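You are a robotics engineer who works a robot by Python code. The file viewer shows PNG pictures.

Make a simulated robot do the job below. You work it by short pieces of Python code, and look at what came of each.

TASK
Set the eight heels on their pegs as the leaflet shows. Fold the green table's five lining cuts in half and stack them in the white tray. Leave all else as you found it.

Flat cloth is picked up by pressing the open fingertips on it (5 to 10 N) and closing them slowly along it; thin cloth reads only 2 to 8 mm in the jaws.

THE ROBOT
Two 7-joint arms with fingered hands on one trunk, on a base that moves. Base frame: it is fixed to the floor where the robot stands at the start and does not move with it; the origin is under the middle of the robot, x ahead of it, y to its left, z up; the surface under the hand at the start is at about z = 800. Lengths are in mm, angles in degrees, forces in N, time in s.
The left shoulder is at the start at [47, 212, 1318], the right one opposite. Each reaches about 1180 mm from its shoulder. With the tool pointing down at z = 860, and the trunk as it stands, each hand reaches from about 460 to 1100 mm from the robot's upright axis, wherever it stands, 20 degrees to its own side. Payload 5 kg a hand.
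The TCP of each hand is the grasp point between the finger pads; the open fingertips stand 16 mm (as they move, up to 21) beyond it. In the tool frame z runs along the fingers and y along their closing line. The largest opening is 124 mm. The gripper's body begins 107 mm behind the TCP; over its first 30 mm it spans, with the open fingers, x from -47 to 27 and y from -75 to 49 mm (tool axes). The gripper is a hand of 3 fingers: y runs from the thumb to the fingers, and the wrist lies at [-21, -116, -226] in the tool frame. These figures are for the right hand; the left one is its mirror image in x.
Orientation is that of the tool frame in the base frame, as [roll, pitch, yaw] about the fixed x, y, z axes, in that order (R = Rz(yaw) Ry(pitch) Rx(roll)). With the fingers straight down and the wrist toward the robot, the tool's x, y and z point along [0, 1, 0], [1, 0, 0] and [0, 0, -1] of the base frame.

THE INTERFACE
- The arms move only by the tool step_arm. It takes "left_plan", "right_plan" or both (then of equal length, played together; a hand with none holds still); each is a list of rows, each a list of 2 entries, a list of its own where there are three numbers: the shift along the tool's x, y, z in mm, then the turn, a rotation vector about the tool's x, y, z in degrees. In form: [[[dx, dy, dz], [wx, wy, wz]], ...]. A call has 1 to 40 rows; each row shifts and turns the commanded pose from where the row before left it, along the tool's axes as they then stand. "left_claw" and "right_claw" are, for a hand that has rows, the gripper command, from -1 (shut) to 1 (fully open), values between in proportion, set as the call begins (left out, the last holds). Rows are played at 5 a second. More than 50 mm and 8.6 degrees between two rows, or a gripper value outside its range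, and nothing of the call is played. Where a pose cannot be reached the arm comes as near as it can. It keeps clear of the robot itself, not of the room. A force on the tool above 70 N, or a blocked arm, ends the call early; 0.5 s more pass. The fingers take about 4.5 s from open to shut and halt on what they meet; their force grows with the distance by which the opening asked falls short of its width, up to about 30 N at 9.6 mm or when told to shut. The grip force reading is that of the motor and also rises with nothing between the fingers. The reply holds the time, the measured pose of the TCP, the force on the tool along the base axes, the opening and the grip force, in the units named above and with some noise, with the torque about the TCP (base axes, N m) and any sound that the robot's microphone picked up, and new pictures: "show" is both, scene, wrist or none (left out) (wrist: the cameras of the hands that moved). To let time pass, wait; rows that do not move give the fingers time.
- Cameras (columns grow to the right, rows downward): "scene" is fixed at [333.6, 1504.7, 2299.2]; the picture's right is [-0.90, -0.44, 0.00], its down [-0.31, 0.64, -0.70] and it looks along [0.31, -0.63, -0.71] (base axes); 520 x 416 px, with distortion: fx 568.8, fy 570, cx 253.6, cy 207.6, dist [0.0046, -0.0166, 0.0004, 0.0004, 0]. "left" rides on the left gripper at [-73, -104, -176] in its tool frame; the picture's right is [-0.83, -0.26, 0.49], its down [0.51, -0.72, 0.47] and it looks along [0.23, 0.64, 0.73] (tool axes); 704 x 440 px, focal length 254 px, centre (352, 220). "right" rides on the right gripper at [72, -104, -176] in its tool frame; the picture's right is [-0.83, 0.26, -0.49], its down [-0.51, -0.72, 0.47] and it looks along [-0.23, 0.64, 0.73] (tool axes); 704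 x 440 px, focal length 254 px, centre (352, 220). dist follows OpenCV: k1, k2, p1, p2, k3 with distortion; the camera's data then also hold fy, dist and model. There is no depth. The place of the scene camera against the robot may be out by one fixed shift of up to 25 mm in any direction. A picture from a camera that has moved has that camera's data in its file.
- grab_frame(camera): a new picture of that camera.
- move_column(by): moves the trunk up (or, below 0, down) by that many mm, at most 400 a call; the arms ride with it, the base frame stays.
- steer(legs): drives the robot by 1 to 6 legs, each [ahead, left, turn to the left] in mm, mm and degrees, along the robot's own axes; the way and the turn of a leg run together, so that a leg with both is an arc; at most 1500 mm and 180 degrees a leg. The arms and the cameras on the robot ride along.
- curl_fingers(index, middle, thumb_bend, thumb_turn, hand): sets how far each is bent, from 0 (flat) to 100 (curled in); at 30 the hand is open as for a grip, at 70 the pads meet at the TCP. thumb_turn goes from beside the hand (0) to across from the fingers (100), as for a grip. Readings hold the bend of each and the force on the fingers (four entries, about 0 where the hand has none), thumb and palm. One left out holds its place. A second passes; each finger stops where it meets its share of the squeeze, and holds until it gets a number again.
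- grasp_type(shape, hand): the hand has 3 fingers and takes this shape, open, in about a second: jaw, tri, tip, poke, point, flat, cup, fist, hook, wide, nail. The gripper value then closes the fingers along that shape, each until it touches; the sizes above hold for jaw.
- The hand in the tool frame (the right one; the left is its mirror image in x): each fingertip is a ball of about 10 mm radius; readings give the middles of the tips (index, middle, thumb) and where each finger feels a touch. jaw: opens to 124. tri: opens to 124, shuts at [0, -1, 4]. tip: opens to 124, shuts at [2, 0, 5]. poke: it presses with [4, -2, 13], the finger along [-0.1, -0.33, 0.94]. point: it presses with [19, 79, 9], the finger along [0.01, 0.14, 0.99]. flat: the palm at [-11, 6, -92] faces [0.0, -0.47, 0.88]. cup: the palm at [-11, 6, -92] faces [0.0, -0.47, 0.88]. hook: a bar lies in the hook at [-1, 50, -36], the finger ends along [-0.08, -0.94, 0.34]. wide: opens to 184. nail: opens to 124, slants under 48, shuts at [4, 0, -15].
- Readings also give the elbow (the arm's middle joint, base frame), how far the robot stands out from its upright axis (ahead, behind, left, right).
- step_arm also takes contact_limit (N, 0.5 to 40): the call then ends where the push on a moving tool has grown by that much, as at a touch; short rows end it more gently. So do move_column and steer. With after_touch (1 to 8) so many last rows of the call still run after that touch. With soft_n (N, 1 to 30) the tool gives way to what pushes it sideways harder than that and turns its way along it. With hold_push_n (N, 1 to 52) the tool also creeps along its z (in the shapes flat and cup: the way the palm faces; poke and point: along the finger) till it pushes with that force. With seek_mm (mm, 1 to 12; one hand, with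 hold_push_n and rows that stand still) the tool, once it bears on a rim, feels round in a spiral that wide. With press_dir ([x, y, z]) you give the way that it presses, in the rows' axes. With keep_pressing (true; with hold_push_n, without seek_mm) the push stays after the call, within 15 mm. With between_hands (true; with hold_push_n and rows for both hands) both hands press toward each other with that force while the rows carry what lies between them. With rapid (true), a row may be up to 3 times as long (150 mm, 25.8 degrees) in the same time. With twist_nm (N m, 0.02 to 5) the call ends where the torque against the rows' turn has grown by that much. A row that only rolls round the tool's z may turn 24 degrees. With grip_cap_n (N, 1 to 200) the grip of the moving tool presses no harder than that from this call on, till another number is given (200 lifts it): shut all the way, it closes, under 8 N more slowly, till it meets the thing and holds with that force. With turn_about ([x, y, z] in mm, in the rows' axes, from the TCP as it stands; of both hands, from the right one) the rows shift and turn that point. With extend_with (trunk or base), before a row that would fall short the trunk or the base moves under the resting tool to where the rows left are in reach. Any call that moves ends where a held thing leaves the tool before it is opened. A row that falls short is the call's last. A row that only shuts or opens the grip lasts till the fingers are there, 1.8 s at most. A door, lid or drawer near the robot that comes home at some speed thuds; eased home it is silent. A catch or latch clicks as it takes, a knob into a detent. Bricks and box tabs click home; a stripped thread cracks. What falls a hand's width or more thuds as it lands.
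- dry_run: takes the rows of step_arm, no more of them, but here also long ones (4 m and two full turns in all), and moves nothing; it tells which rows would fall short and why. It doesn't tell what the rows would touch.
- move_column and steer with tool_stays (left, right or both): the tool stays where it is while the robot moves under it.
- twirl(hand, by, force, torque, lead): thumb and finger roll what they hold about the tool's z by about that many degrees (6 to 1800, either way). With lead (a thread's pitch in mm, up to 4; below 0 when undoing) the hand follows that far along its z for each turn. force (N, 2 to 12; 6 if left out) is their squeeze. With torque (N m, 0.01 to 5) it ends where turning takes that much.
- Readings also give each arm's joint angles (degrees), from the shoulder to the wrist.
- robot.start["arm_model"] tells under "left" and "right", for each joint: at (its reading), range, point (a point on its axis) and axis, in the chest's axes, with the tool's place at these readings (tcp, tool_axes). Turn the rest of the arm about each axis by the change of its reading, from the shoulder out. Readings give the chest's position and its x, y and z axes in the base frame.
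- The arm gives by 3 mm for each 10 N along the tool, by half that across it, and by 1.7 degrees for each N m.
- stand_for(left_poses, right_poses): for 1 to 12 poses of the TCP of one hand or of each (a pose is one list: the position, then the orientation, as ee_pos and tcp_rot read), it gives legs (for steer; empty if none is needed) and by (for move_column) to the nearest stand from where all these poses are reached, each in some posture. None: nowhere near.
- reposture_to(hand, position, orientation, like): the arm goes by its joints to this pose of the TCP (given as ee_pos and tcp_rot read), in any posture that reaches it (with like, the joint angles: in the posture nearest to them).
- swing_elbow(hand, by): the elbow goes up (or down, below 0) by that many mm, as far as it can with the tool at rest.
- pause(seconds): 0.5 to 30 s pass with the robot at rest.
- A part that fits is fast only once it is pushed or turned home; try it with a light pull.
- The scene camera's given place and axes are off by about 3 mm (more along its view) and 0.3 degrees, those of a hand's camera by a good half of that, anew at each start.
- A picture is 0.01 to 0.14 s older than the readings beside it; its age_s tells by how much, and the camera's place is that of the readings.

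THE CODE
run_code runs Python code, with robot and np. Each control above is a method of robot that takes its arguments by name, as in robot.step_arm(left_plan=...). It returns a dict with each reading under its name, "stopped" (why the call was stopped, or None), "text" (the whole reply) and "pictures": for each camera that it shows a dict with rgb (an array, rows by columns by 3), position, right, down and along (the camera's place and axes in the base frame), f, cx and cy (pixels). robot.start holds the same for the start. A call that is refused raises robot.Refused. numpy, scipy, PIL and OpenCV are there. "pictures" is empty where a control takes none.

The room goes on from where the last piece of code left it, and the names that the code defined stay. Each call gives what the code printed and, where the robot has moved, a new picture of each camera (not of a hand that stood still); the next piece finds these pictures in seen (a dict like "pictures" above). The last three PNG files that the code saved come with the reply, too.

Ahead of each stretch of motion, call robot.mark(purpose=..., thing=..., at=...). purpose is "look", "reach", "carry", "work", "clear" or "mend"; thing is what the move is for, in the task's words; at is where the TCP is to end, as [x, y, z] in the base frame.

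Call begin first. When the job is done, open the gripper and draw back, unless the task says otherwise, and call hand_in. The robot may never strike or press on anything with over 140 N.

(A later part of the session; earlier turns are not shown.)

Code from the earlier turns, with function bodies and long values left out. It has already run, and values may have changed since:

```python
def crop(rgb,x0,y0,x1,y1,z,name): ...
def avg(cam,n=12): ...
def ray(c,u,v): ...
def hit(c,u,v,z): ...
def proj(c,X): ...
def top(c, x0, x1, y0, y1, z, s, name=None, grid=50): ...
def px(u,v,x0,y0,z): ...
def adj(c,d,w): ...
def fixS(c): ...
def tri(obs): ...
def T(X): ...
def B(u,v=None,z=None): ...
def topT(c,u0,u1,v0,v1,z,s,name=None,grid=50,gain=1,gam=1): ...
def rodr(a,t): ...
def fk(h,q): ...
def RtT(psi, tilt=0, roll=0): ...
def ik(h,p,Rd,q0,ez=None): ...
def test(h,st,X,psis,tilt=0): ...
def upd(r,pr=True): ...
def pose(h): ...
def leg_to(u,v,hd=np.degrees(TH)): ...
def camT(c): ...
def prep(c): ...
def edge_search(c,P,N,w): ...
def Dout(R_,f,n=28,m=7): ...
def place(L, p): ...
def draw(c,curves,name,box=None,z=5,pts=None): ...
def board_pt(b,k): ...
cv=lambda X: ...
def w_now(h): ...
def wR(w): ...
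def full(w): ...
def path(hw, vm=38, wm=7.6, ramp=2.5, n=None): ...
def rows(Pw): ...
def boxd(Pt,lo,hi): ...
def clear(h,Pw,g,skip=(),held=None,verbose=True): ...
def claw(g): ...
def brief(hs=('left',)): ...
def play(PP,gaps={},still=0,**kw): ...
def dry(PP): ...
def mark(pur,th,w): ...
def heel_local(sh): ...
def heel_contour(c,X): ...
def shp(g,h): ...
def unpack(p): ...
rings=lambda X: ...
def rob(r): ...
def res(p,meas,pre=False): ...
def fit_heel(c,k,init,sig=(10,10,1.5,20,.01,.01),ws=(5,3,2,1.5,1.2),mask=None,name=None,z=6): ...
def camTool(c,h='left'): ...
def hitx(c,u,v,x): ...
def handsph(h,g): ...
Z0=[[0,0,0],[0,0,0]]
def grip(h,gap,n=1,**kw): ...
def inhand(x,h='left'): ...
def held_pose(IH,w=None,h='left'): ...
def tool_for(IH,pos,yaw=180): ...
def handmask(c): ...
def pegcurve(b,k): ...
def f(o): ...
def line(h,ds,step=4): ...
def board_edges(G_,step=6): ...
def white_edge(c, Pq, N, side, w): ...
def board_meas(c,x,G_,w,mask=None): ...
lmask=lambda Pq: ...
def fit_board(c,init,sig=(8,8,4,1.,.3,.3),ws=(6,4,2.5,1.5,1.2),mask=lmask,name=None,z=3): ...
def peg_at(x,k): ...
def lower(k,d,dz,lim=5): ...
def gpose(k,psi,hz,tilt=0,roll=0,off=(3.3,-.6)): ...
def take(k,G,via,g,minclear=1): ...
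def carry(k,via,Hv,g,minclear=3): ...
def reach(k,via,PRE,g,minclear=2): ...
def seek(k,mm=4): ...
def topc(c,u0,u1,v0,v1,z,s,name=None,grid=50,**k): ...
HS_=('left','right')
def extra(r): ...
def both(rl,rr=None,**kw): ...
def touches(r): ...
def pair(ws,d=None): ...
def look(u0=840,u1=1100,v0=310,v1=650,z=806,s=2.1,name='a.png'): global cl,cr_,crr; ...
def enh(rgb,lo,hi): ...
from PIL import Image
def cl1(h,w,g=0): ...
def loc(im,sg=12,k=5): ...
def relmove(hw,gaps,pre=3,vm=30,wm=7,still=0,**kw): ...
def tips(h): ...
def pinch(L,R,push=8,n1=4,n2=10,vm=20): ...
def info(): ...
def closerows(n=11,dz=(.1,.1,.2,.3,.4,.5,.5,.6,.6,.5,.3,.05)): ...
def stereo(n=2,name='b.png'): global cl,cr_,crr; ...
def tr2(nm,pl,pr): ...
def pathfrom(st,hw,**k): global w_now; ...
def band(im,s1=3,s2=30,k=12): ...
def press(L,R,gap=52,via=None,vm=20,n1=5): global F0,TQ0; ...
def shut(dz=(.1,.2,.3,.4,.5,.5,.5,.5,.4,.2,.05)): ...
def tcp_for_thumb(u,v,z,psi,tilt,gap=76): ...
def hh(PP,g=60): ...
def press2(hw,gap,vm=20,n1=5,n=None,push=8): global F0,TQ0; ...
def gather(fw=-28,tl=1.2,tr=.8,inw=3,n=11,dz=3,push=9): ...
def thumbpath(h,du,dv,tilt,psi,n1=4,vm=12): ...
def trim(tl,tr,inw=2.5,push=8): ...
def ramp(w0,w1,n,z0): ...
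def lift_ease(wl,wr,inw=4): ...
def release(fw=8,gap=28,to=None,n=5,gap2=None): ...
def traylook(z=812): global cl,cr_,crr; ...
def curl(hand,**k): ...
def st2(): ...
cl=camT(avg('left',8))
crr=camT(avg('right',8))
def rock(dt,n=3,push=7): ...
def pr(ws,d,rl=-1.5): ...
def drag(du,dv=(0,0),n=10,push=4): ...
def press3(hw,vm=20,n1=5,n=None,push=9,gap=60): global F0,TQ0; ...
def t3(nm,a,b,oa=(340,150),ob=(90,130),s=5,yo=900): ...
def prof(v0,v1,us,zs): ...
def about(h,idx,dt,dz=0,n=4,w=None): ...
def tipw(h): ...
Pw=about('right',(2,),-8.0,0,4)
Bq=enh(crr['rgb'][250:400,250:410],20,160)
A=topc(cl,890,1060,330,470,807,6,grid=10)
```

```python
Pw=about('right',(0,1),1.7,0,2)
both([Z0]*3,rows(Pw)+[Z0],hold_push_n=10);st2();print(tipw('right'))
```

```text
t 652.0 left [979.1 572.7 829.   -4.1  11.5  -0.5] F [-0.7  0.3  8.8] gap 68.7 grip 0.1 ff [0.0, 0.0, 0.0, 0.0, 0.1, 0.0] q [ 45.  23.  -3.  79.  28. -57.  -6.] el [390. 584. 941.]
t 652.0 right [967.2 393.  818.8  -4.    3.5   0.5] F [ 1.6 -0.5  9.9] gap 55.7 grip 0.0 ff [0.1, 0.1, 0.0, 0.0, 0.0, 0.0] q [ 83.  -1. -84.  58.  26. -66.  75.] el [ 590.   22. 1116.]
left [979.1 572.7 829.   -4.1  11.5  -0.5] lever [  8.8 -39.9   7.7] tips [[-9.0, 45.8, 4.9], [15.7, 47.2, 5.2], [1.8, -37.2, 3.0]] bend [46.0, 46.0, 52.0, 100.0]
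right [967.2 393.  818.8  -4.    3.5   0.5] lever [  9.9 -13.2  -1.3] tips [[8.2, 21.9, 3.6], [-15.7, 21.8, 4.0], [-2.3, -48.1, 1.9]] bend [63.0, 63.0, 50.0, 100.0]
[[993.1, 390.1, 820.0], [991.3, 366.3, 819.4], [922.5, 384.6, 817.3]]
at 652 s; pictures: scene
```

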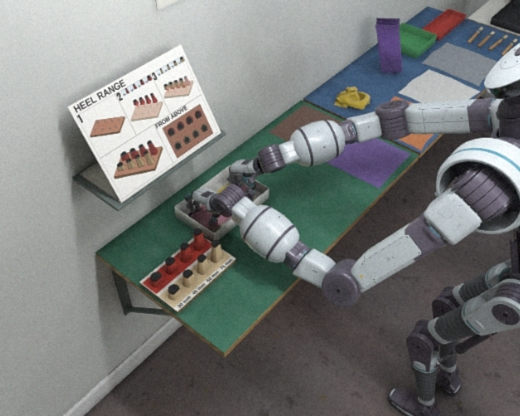

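```python
curl('right',index=50,middle=50);st2();print(tipw('right'))
stereo(2);traylook(808)
```

```text
left [979.2 572.7 829.1  -4.1  11.6  -0.5] lever [  8.1 -39.4   3. ] tips [[-9.0, 45.8, 4.9], [15.7, 47.2, 5.2], [1.8, -37.2, 3.0]] bend [46.0, 46.0, 52.0, 100.0]
right [966.4 393.7 818.4  -3.8   3.5   0.5] lever [ 8.5 -6.8 -1.8] tips [[8.2, 38.7, 4.5], [-16.0, 39.2, 4.4], [-1.6, -47.4, 2.1]] bend [51.0, 52.0, 50.0, 100.0]
[[1009.0, 389.8, 819.7], [1007.9, 365.6, 819.7], [922.5, 385.8, 816.8]]
at 653 s; pictures: scene, right, b.png, a.png
```

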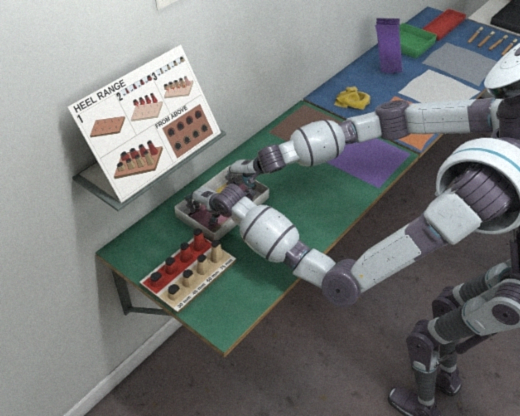

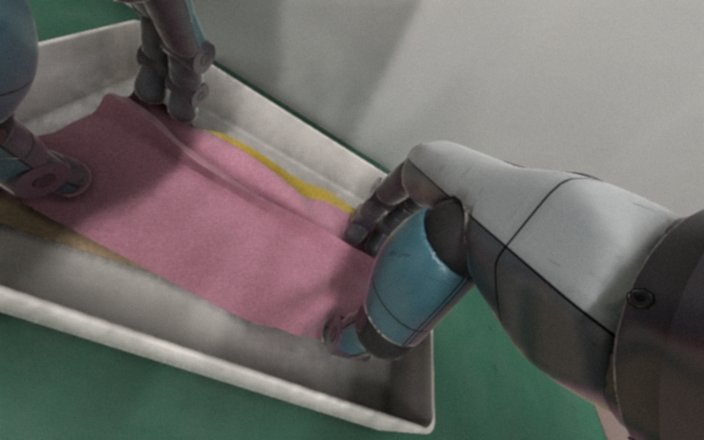

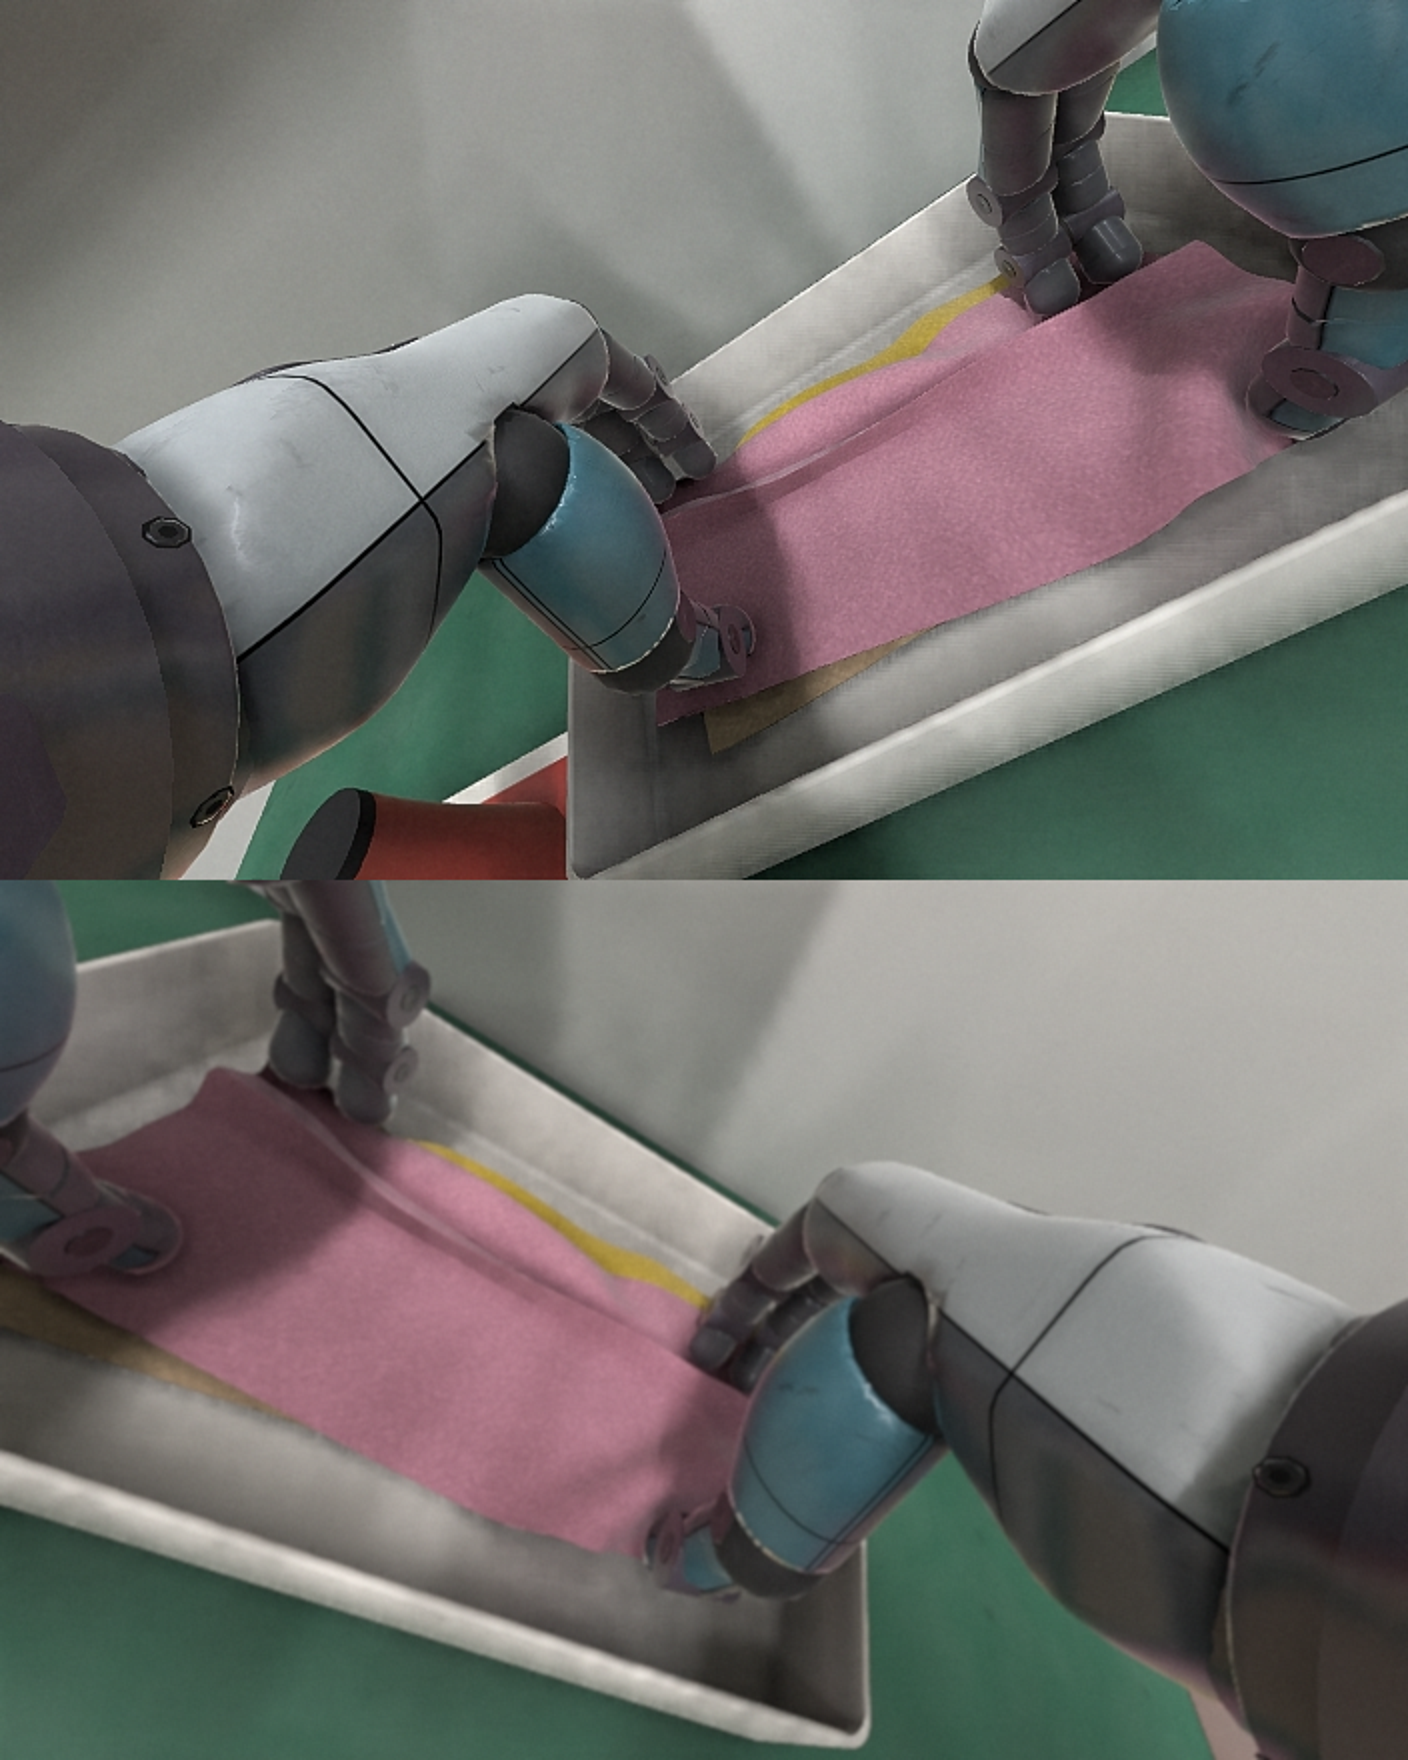

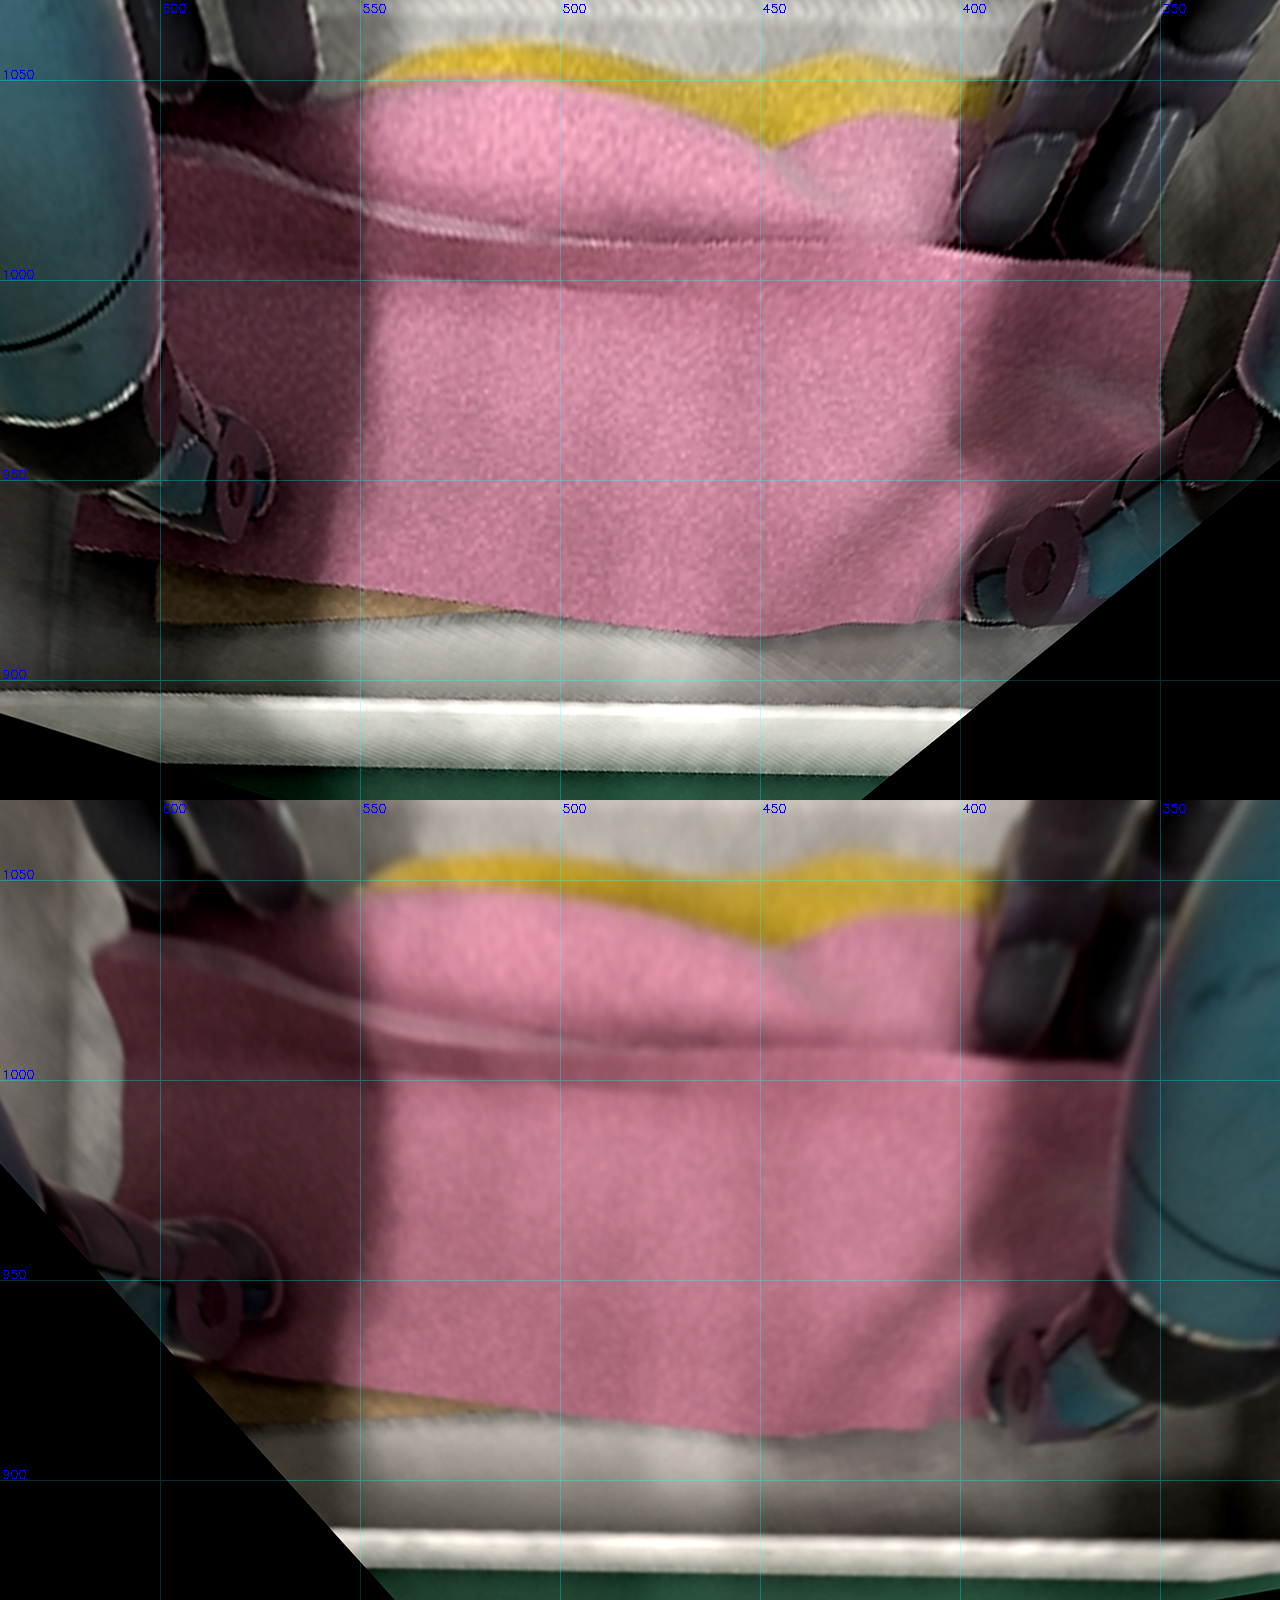

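```python
Pw=about('right',(0,1),0.6,0,2)
both([Z0]*2,rows(Pw),hold_push_n=10);st2()
curl('right',index=39,middle=39);st2();print(tipw('right'))
stereo(2);traylook(808)
```

```text
t 653.7 left [979.1 572.7 828.9  -4.1  11.6  -0.6] F [-0.   0.2  9.2] gap 68.7 grip 0.0 ff [0.0, 0.1, 0.1, 0.1, 0.0, 0.1] q [ 45.  23.  -3.  79.  28. -57.  -6.] el [390. 584. 941.]
t 653.7 right [966.2 393.8 818.7  -3.6   4.    0.6] F [-0.1  0.6 10.8] gap 72.5 grip 0.7 ff [0.1, 0.0, 0.0, 0.0, 0.5, 0.0] q [ 83.  -1. -85.  59.  25. -66.  75.] el [ 590.   19. 1115.]
left [979.1 572.7 828.9  -4.1  11.6  -0.6] lever [  9.2 -37.4   4.2] tips [[-9.0, 45.8, 4.9], [15.7, 47.2, 5.2], [1.7, -35.8, 3.2]] bend [46.0, 46.0, 52.0, 100.0]
right [966.2 393.8 818.7  -3.6   4.    0.6] lever [ 10.8 -38.    2.7] tips [[7.8, 40.0, 5.1], [-16.0, 39.2, 4.4], [-1.6, -47.4, 2.1]] bend [50.0, 51.0, 50.0, 100.0]
left [979.1 572.7 828.9  -4.1  11.5  -0.5] lever [  9.8 -37.1   7.6] tips [[-9.0, 45.8, 4.9], [15.7, 47.2, 5.2], [1.7, -35.8, 3.2]] bend [46.0, 46.0, 52.0, 100.0]
right [966.3 393.7 818.3  -3.7   3.6   0.6] lever [ 10.3 -47.4   4.9] tips [[7.7, 57.7, 5.3], [-16.0, 56.1, 4.7], [-1.6, -47.4, 2.1]] bend [39.0, 39.0, 50.0, 100.0]
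[[1027.9, 388.1, 820.1], [1024.7, 364.6, 820.4], [922.4, 385.7, 816.6]]
at 655 s; pictures: scene, right, b.png, a.png
```

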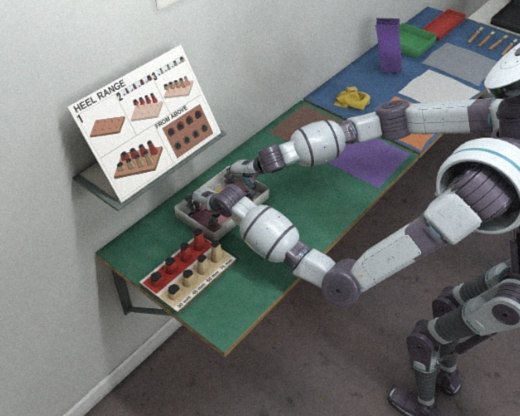

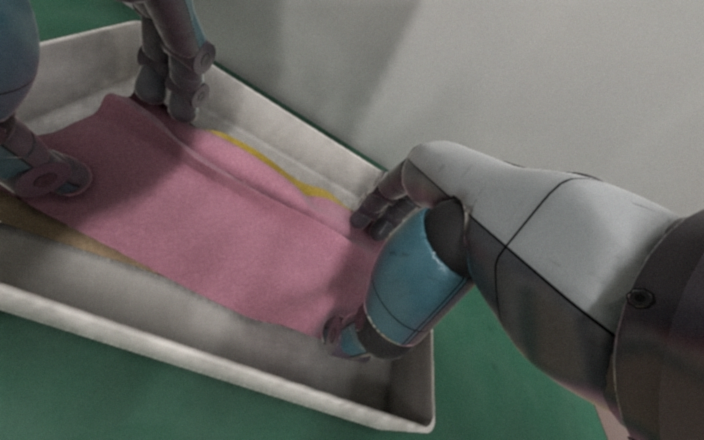

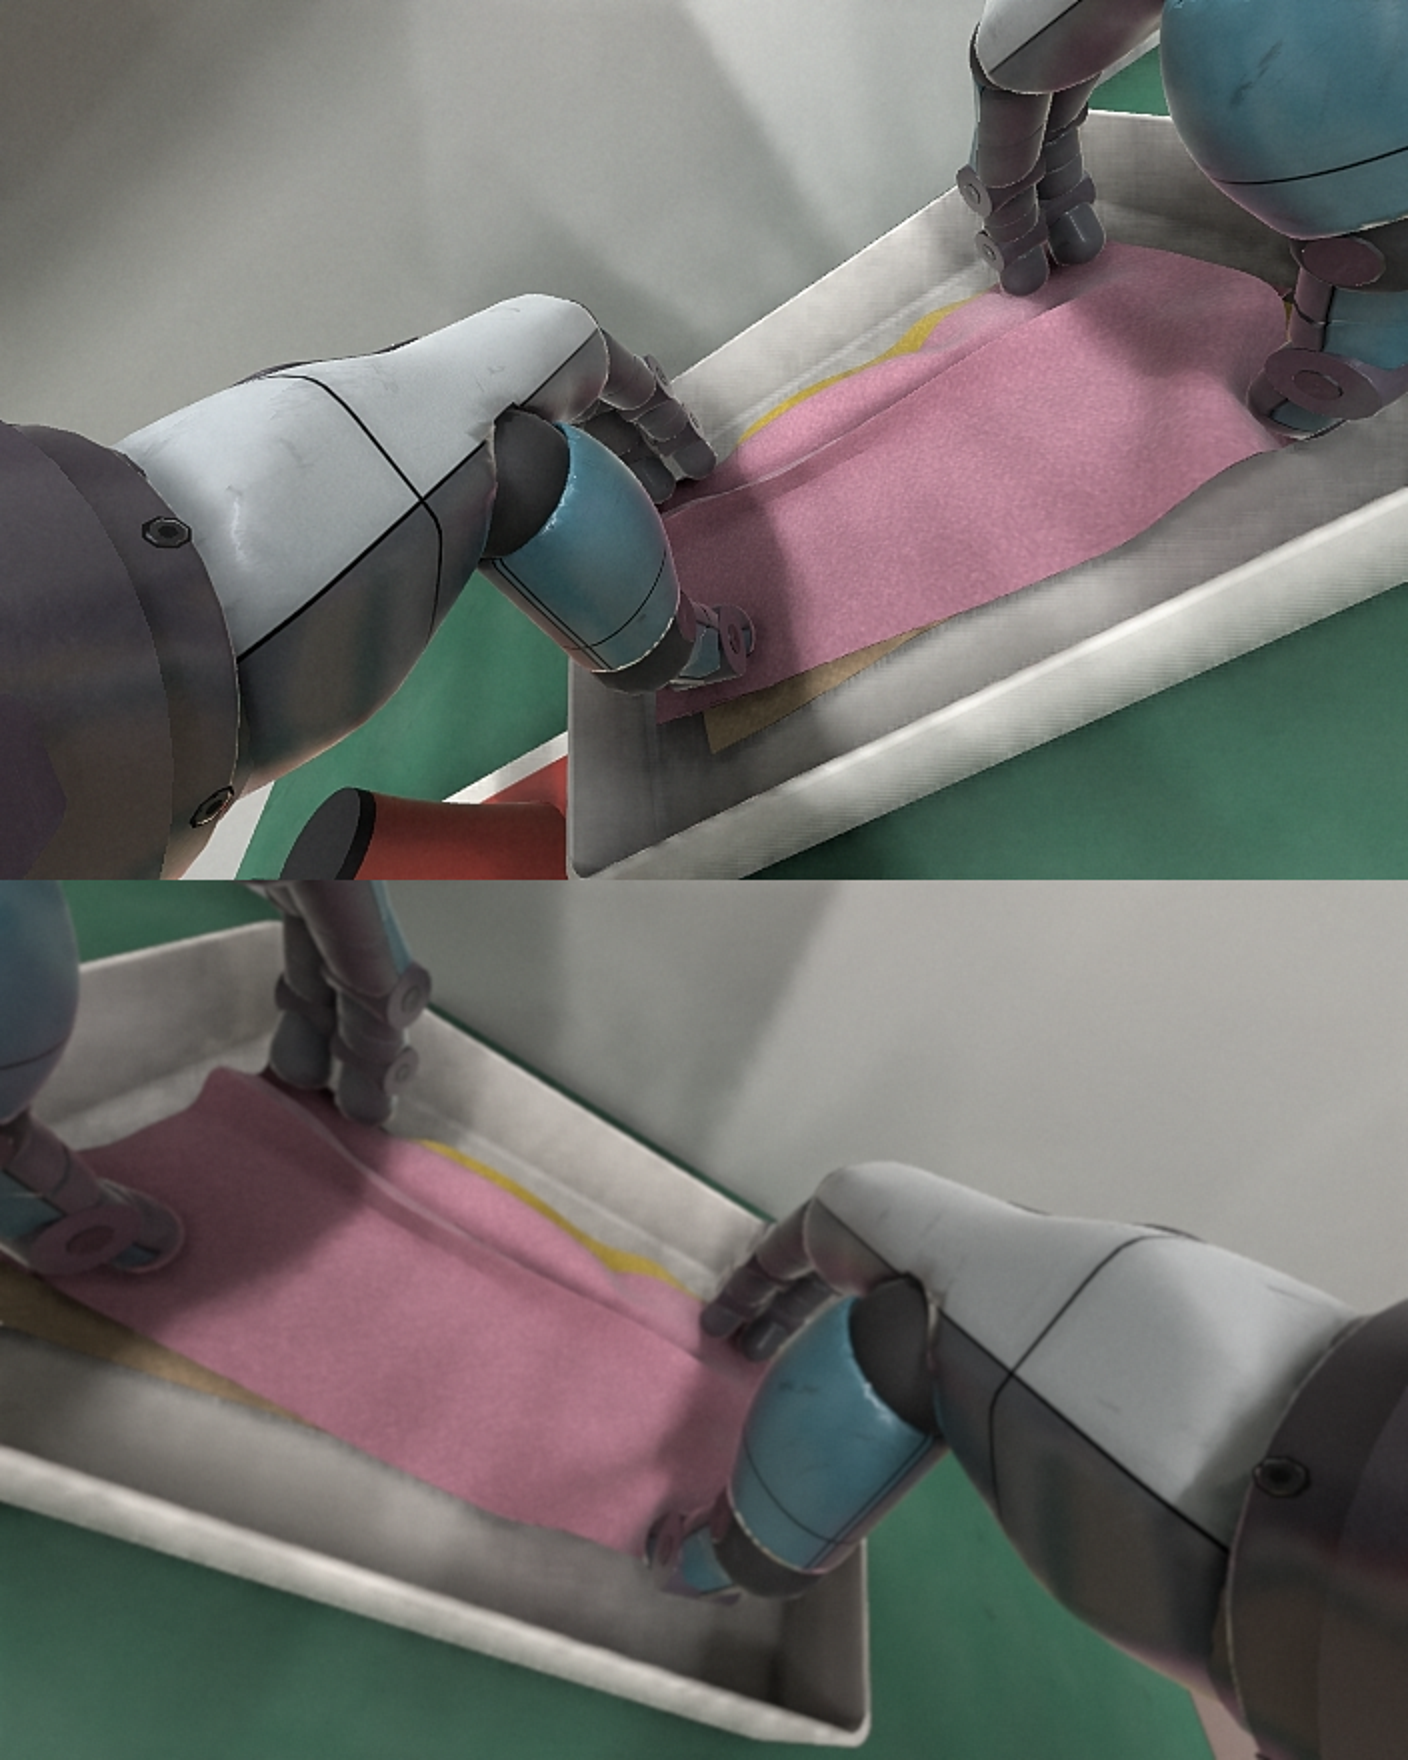

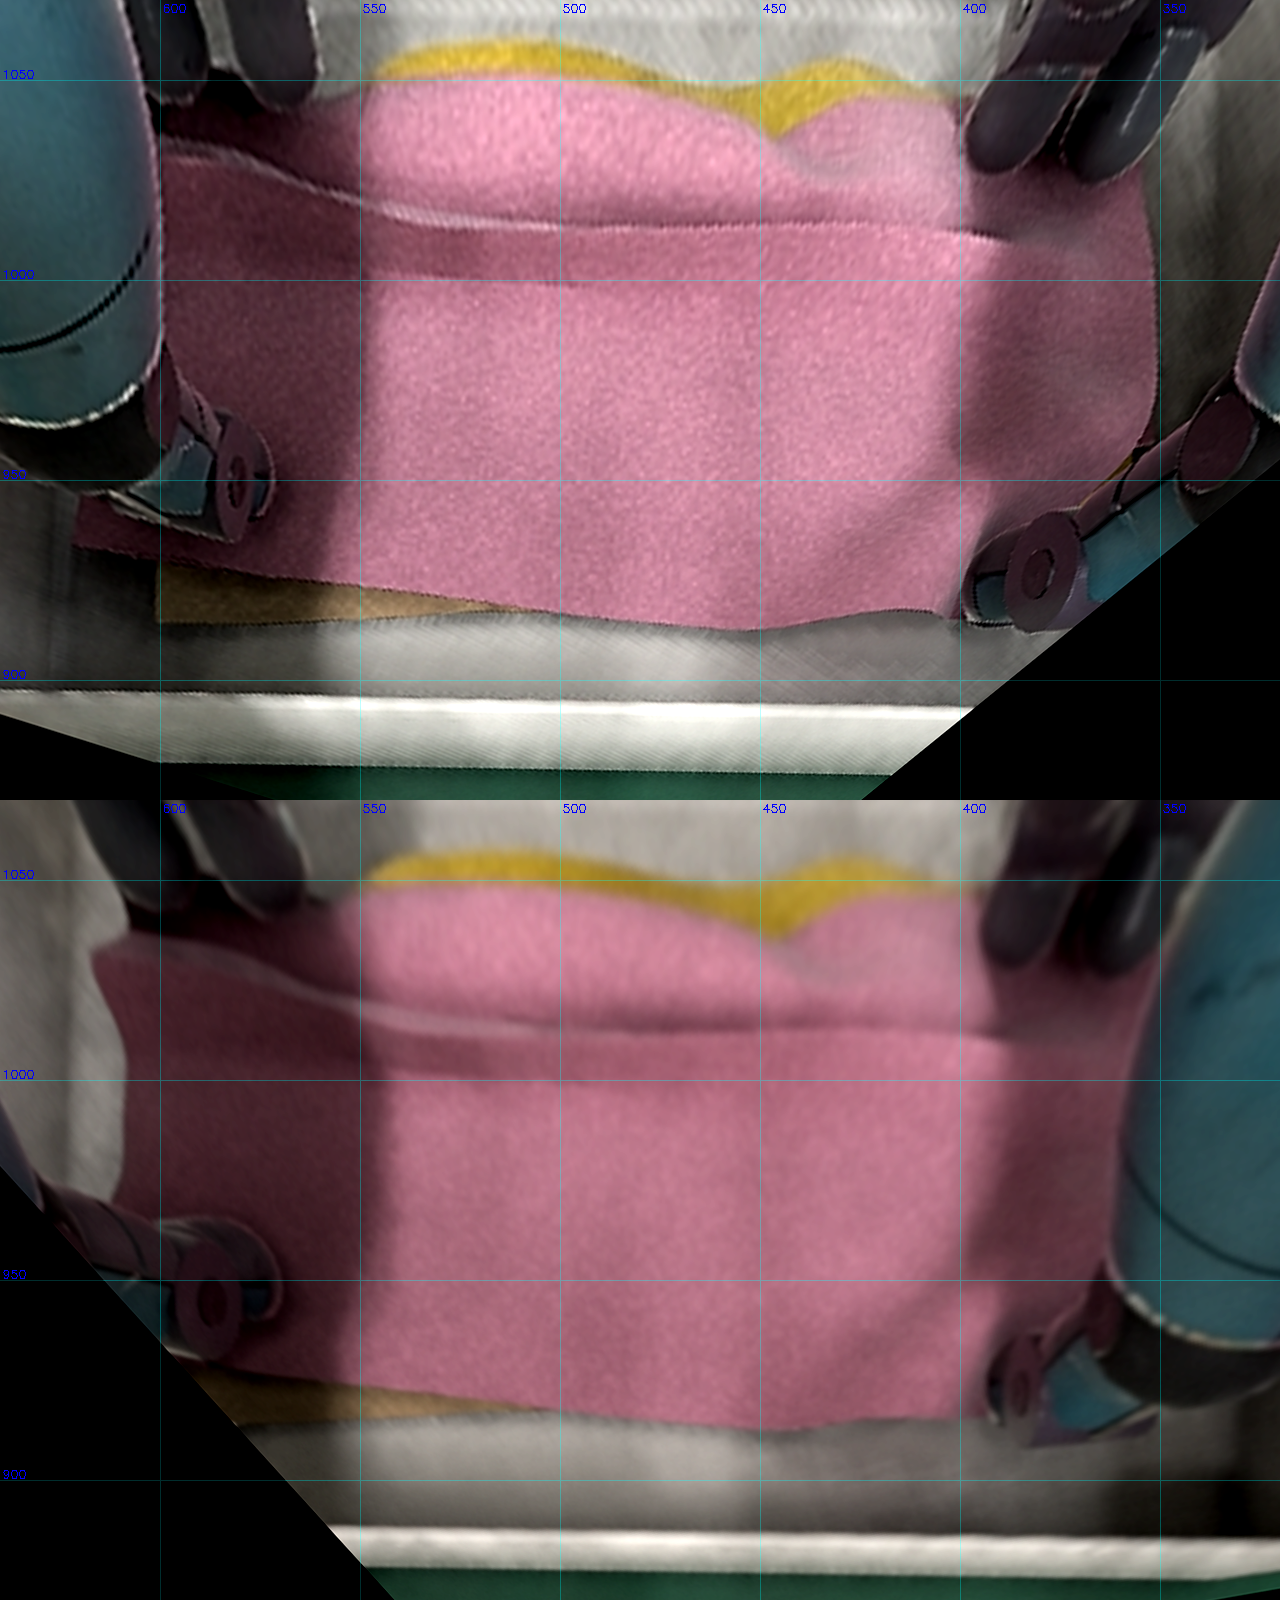

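```python
robot.mark(purpose='clear',thing='pink lining cut',at=B(np.array([965,570,905.])).round(1).tolist())
wl,wr=w_now('left'),w_now('right')
hw={'left':[[wl[0],wl[1],860,-4,11,-.6],[975,572,905,0,4,-1]],'right':[[wr[0],wr[1],853,-3.7,3.6,.6],[972,388,901,0,4,1]]}
PP=path(hw,vm=16)
for h in PP: clear(h,PP[h],80)
print(hh(PP,70))
play(PP)
for h in HS_: curl(h,index=40,middle=40,thumb_bend=69)
stereo(4);traylook(809)
```

```text
left 8 rows; ik err 0.0; q [ 51.  24.  -4.  82.  24. -73.   1.] hand-table 3@0; hand-tray 22@0;
right 8 rows; ik err 0.0; q [ 87.   3. -82.  66.  30. -69.  70.] hand-table -1@0; hand-tray 18@0;
(np.float64(19.8), 6, (np.int64(36), np.int64(36)), 40)
STOPPED: stopped in row 4 (right hand): the held thing left the tool; the commanded pose is now the measured one
t 655.9 left [979.7 573.4 856.6  -4.1  10.9  -0.9] F [ 0.  -0.2 -0.2] gap 70.2 grip 0.1 ff [0.1, 0.0, 0.0, 0.0, 0.0, 0.0] q [ 46.  24.  -3.  81.  28. -61.  -5.] el [396. 590. 947.]
t 655.9 right [968.3 392.3 851.   -3.8   4.2   0.6] F [ 0.2  0.1 -0.4] gap 91.6 grip 0.1 ff [0.0, 0.0, 0.0, 0.0, 0.0, 0.0] q [ 84.   0. -83.  62.  26. -69.  75.] el [ 595.    9. 1125.]
["left joints allow a turn about the tool's z of: [110.0, -40.0]", "right joints allow a turn about the tool's z of: [60.0, -100.0]", 'stopped in row 4 (right hand): the held thing left the tool; the commanded pose is now the measured one']
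at 659 s; pictures: scene, right, left, b.png, a.png
```

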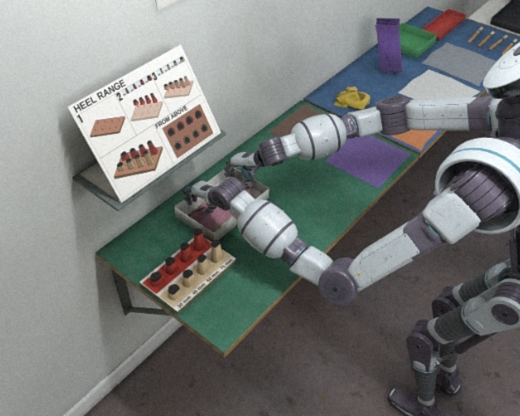

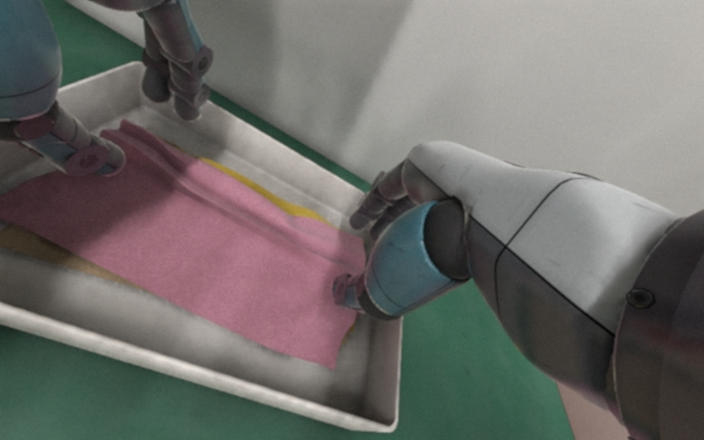

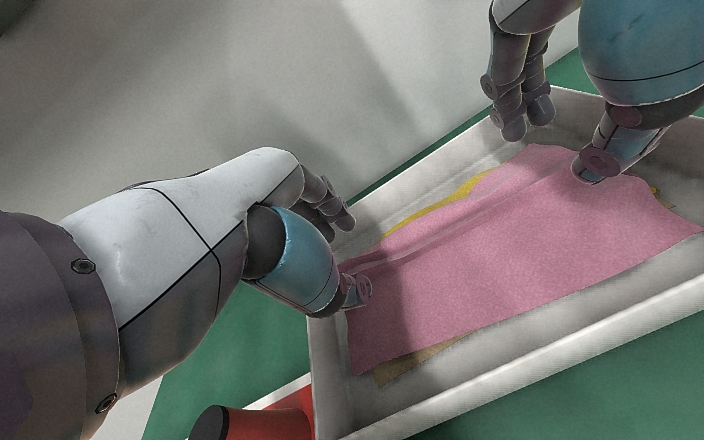

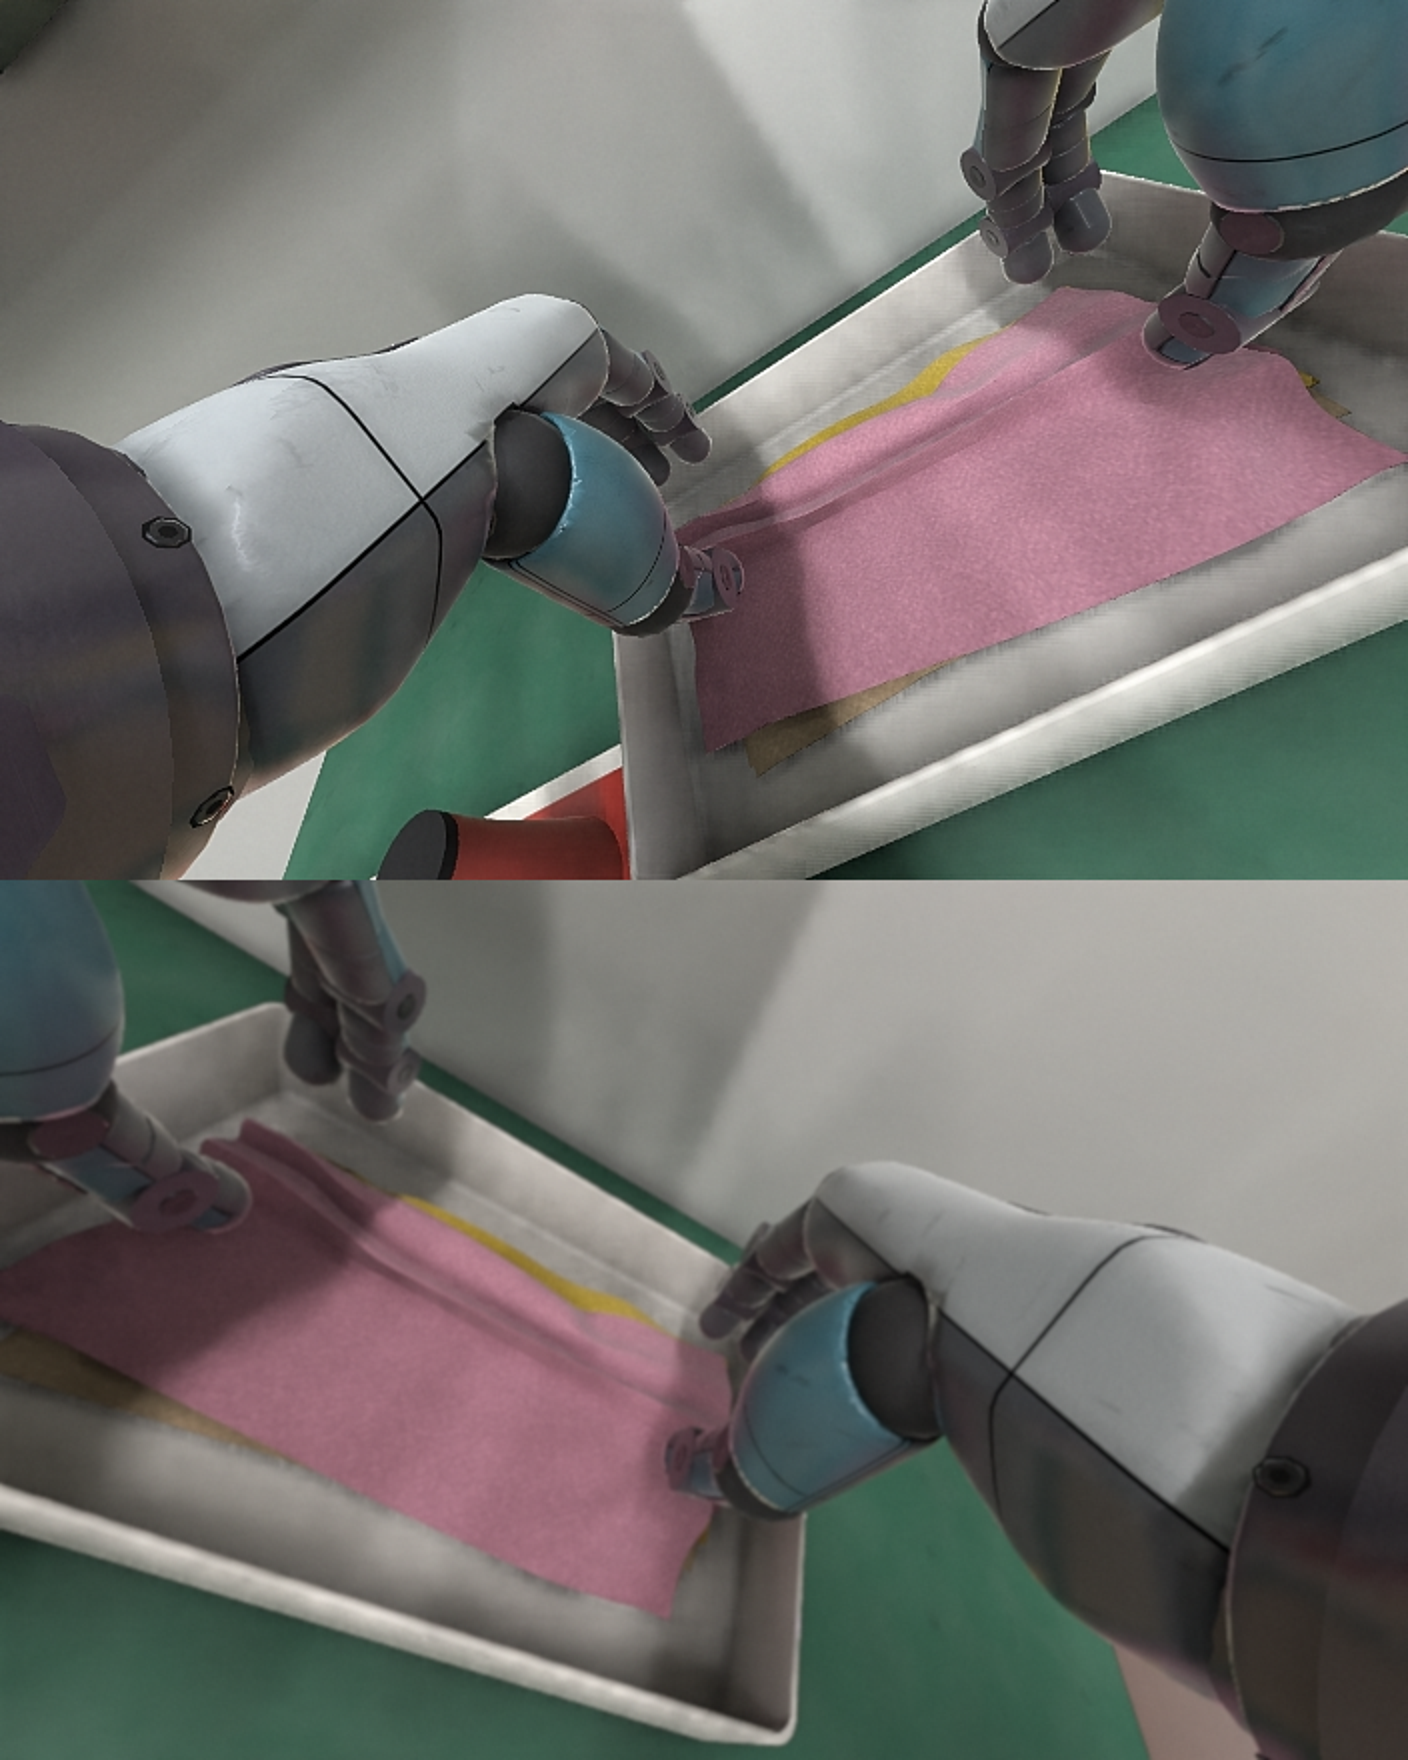

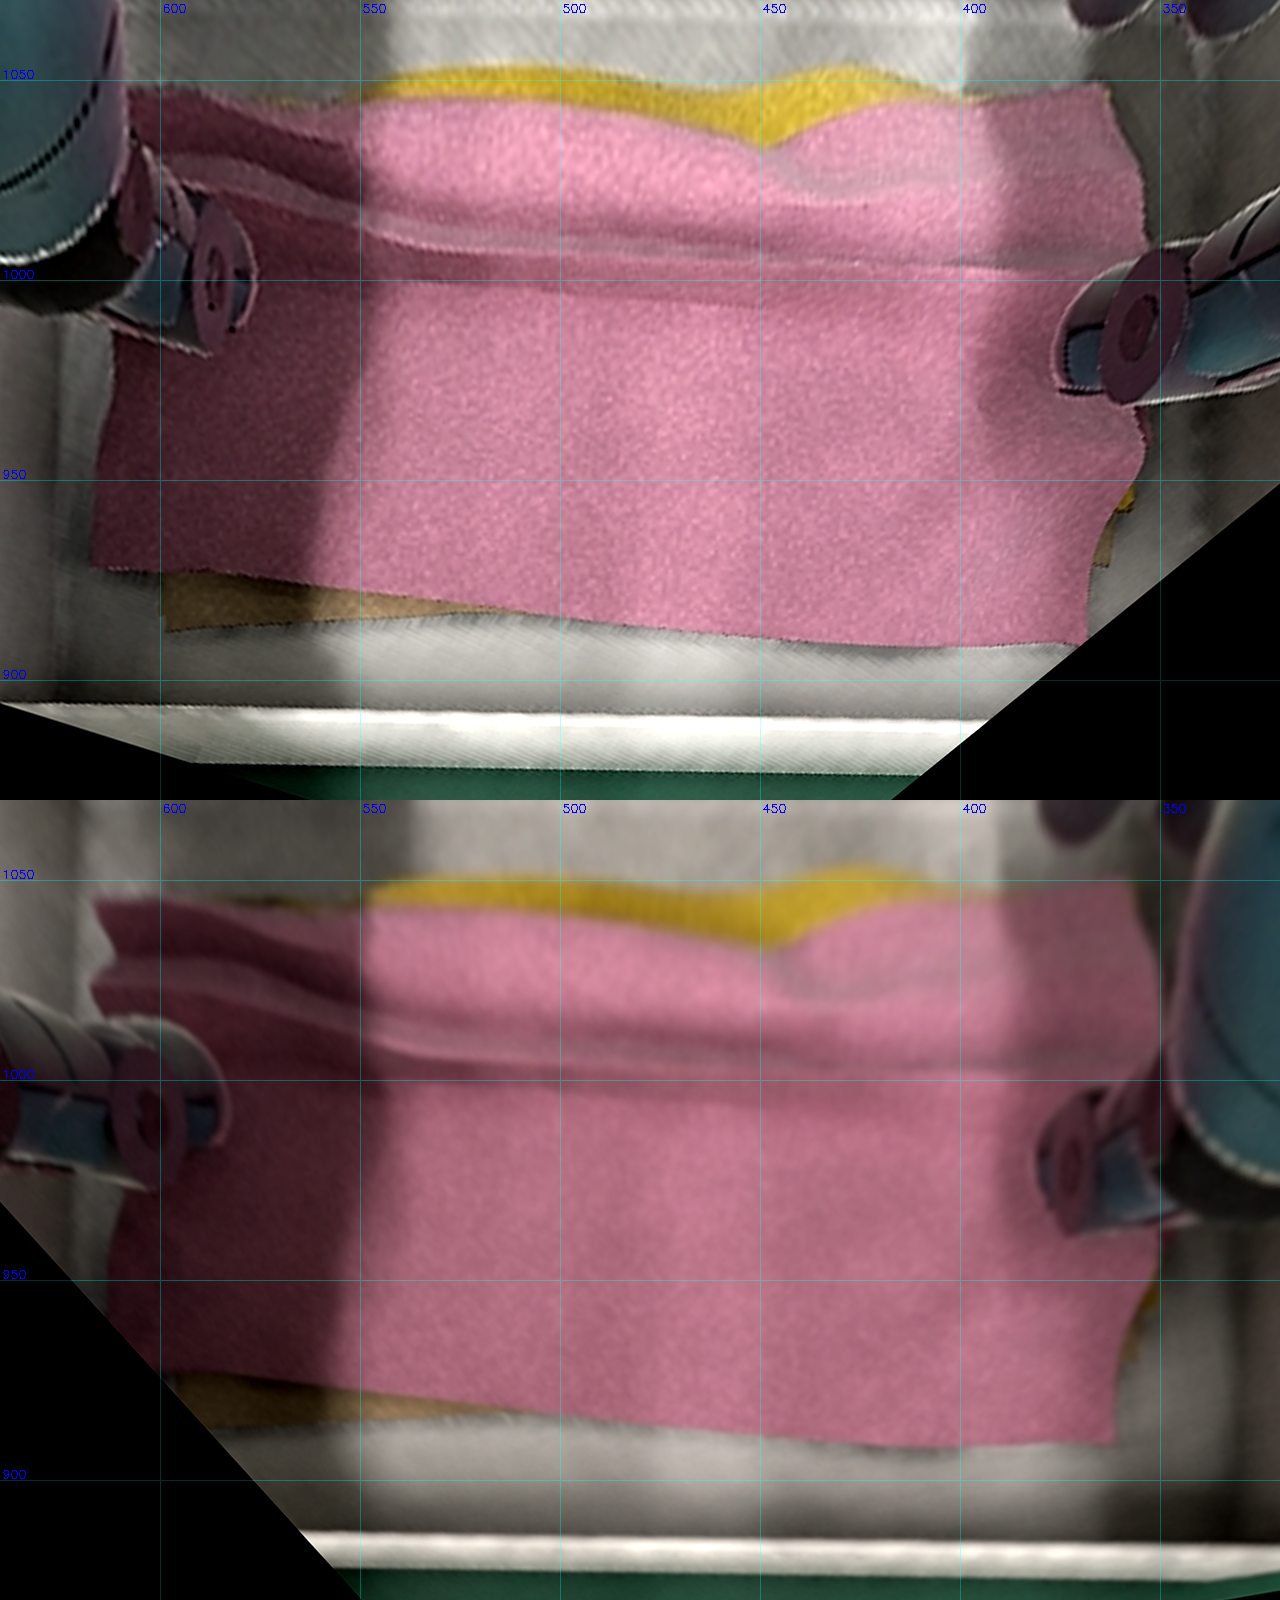

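```python
stereo(16)
A=enh(cl['rgb'][125:245,490:704],30,190);Bq=enh(crr['rgb'][215:385,270:400],20,150)
Image.fromarray(A).resize((214*7,120*7),Image.BICUBIC).save('a.png')
Image.fromarray(Bq).resize((130*8,170*8),Image.BICUBIC).save('b.png')
tr2('FR pink',(1060,288),(727,1358))
tr2('top corner',(1404,463),(669,1616))
tr2('tan corner',(1350,414),(692,1568))
tr2('yellow corner',(1319,384),(709,1541))
tr2('notch',(935,393),(575,1313))
tr2('yellow bulge',(960,346),(625,1302))
```

```text
FR pink [1084.9  338.8  771.9] [0.74, 0.56]
top corner [920.5 343.6 770. ] [2.11, 1.07]
tan corner [943.6 336.7 772. ] [0.15, 0.07]
yellow corner [961.1 327.8 768.8] [0.1, 0.04]
notch [1026.1  448.5  813.9] [0.74, 0.66]
yellow bulge [1033.4  428.6  828. ] [1.56, 1.44]
at 659 s; pictures: a.png, b.png
```

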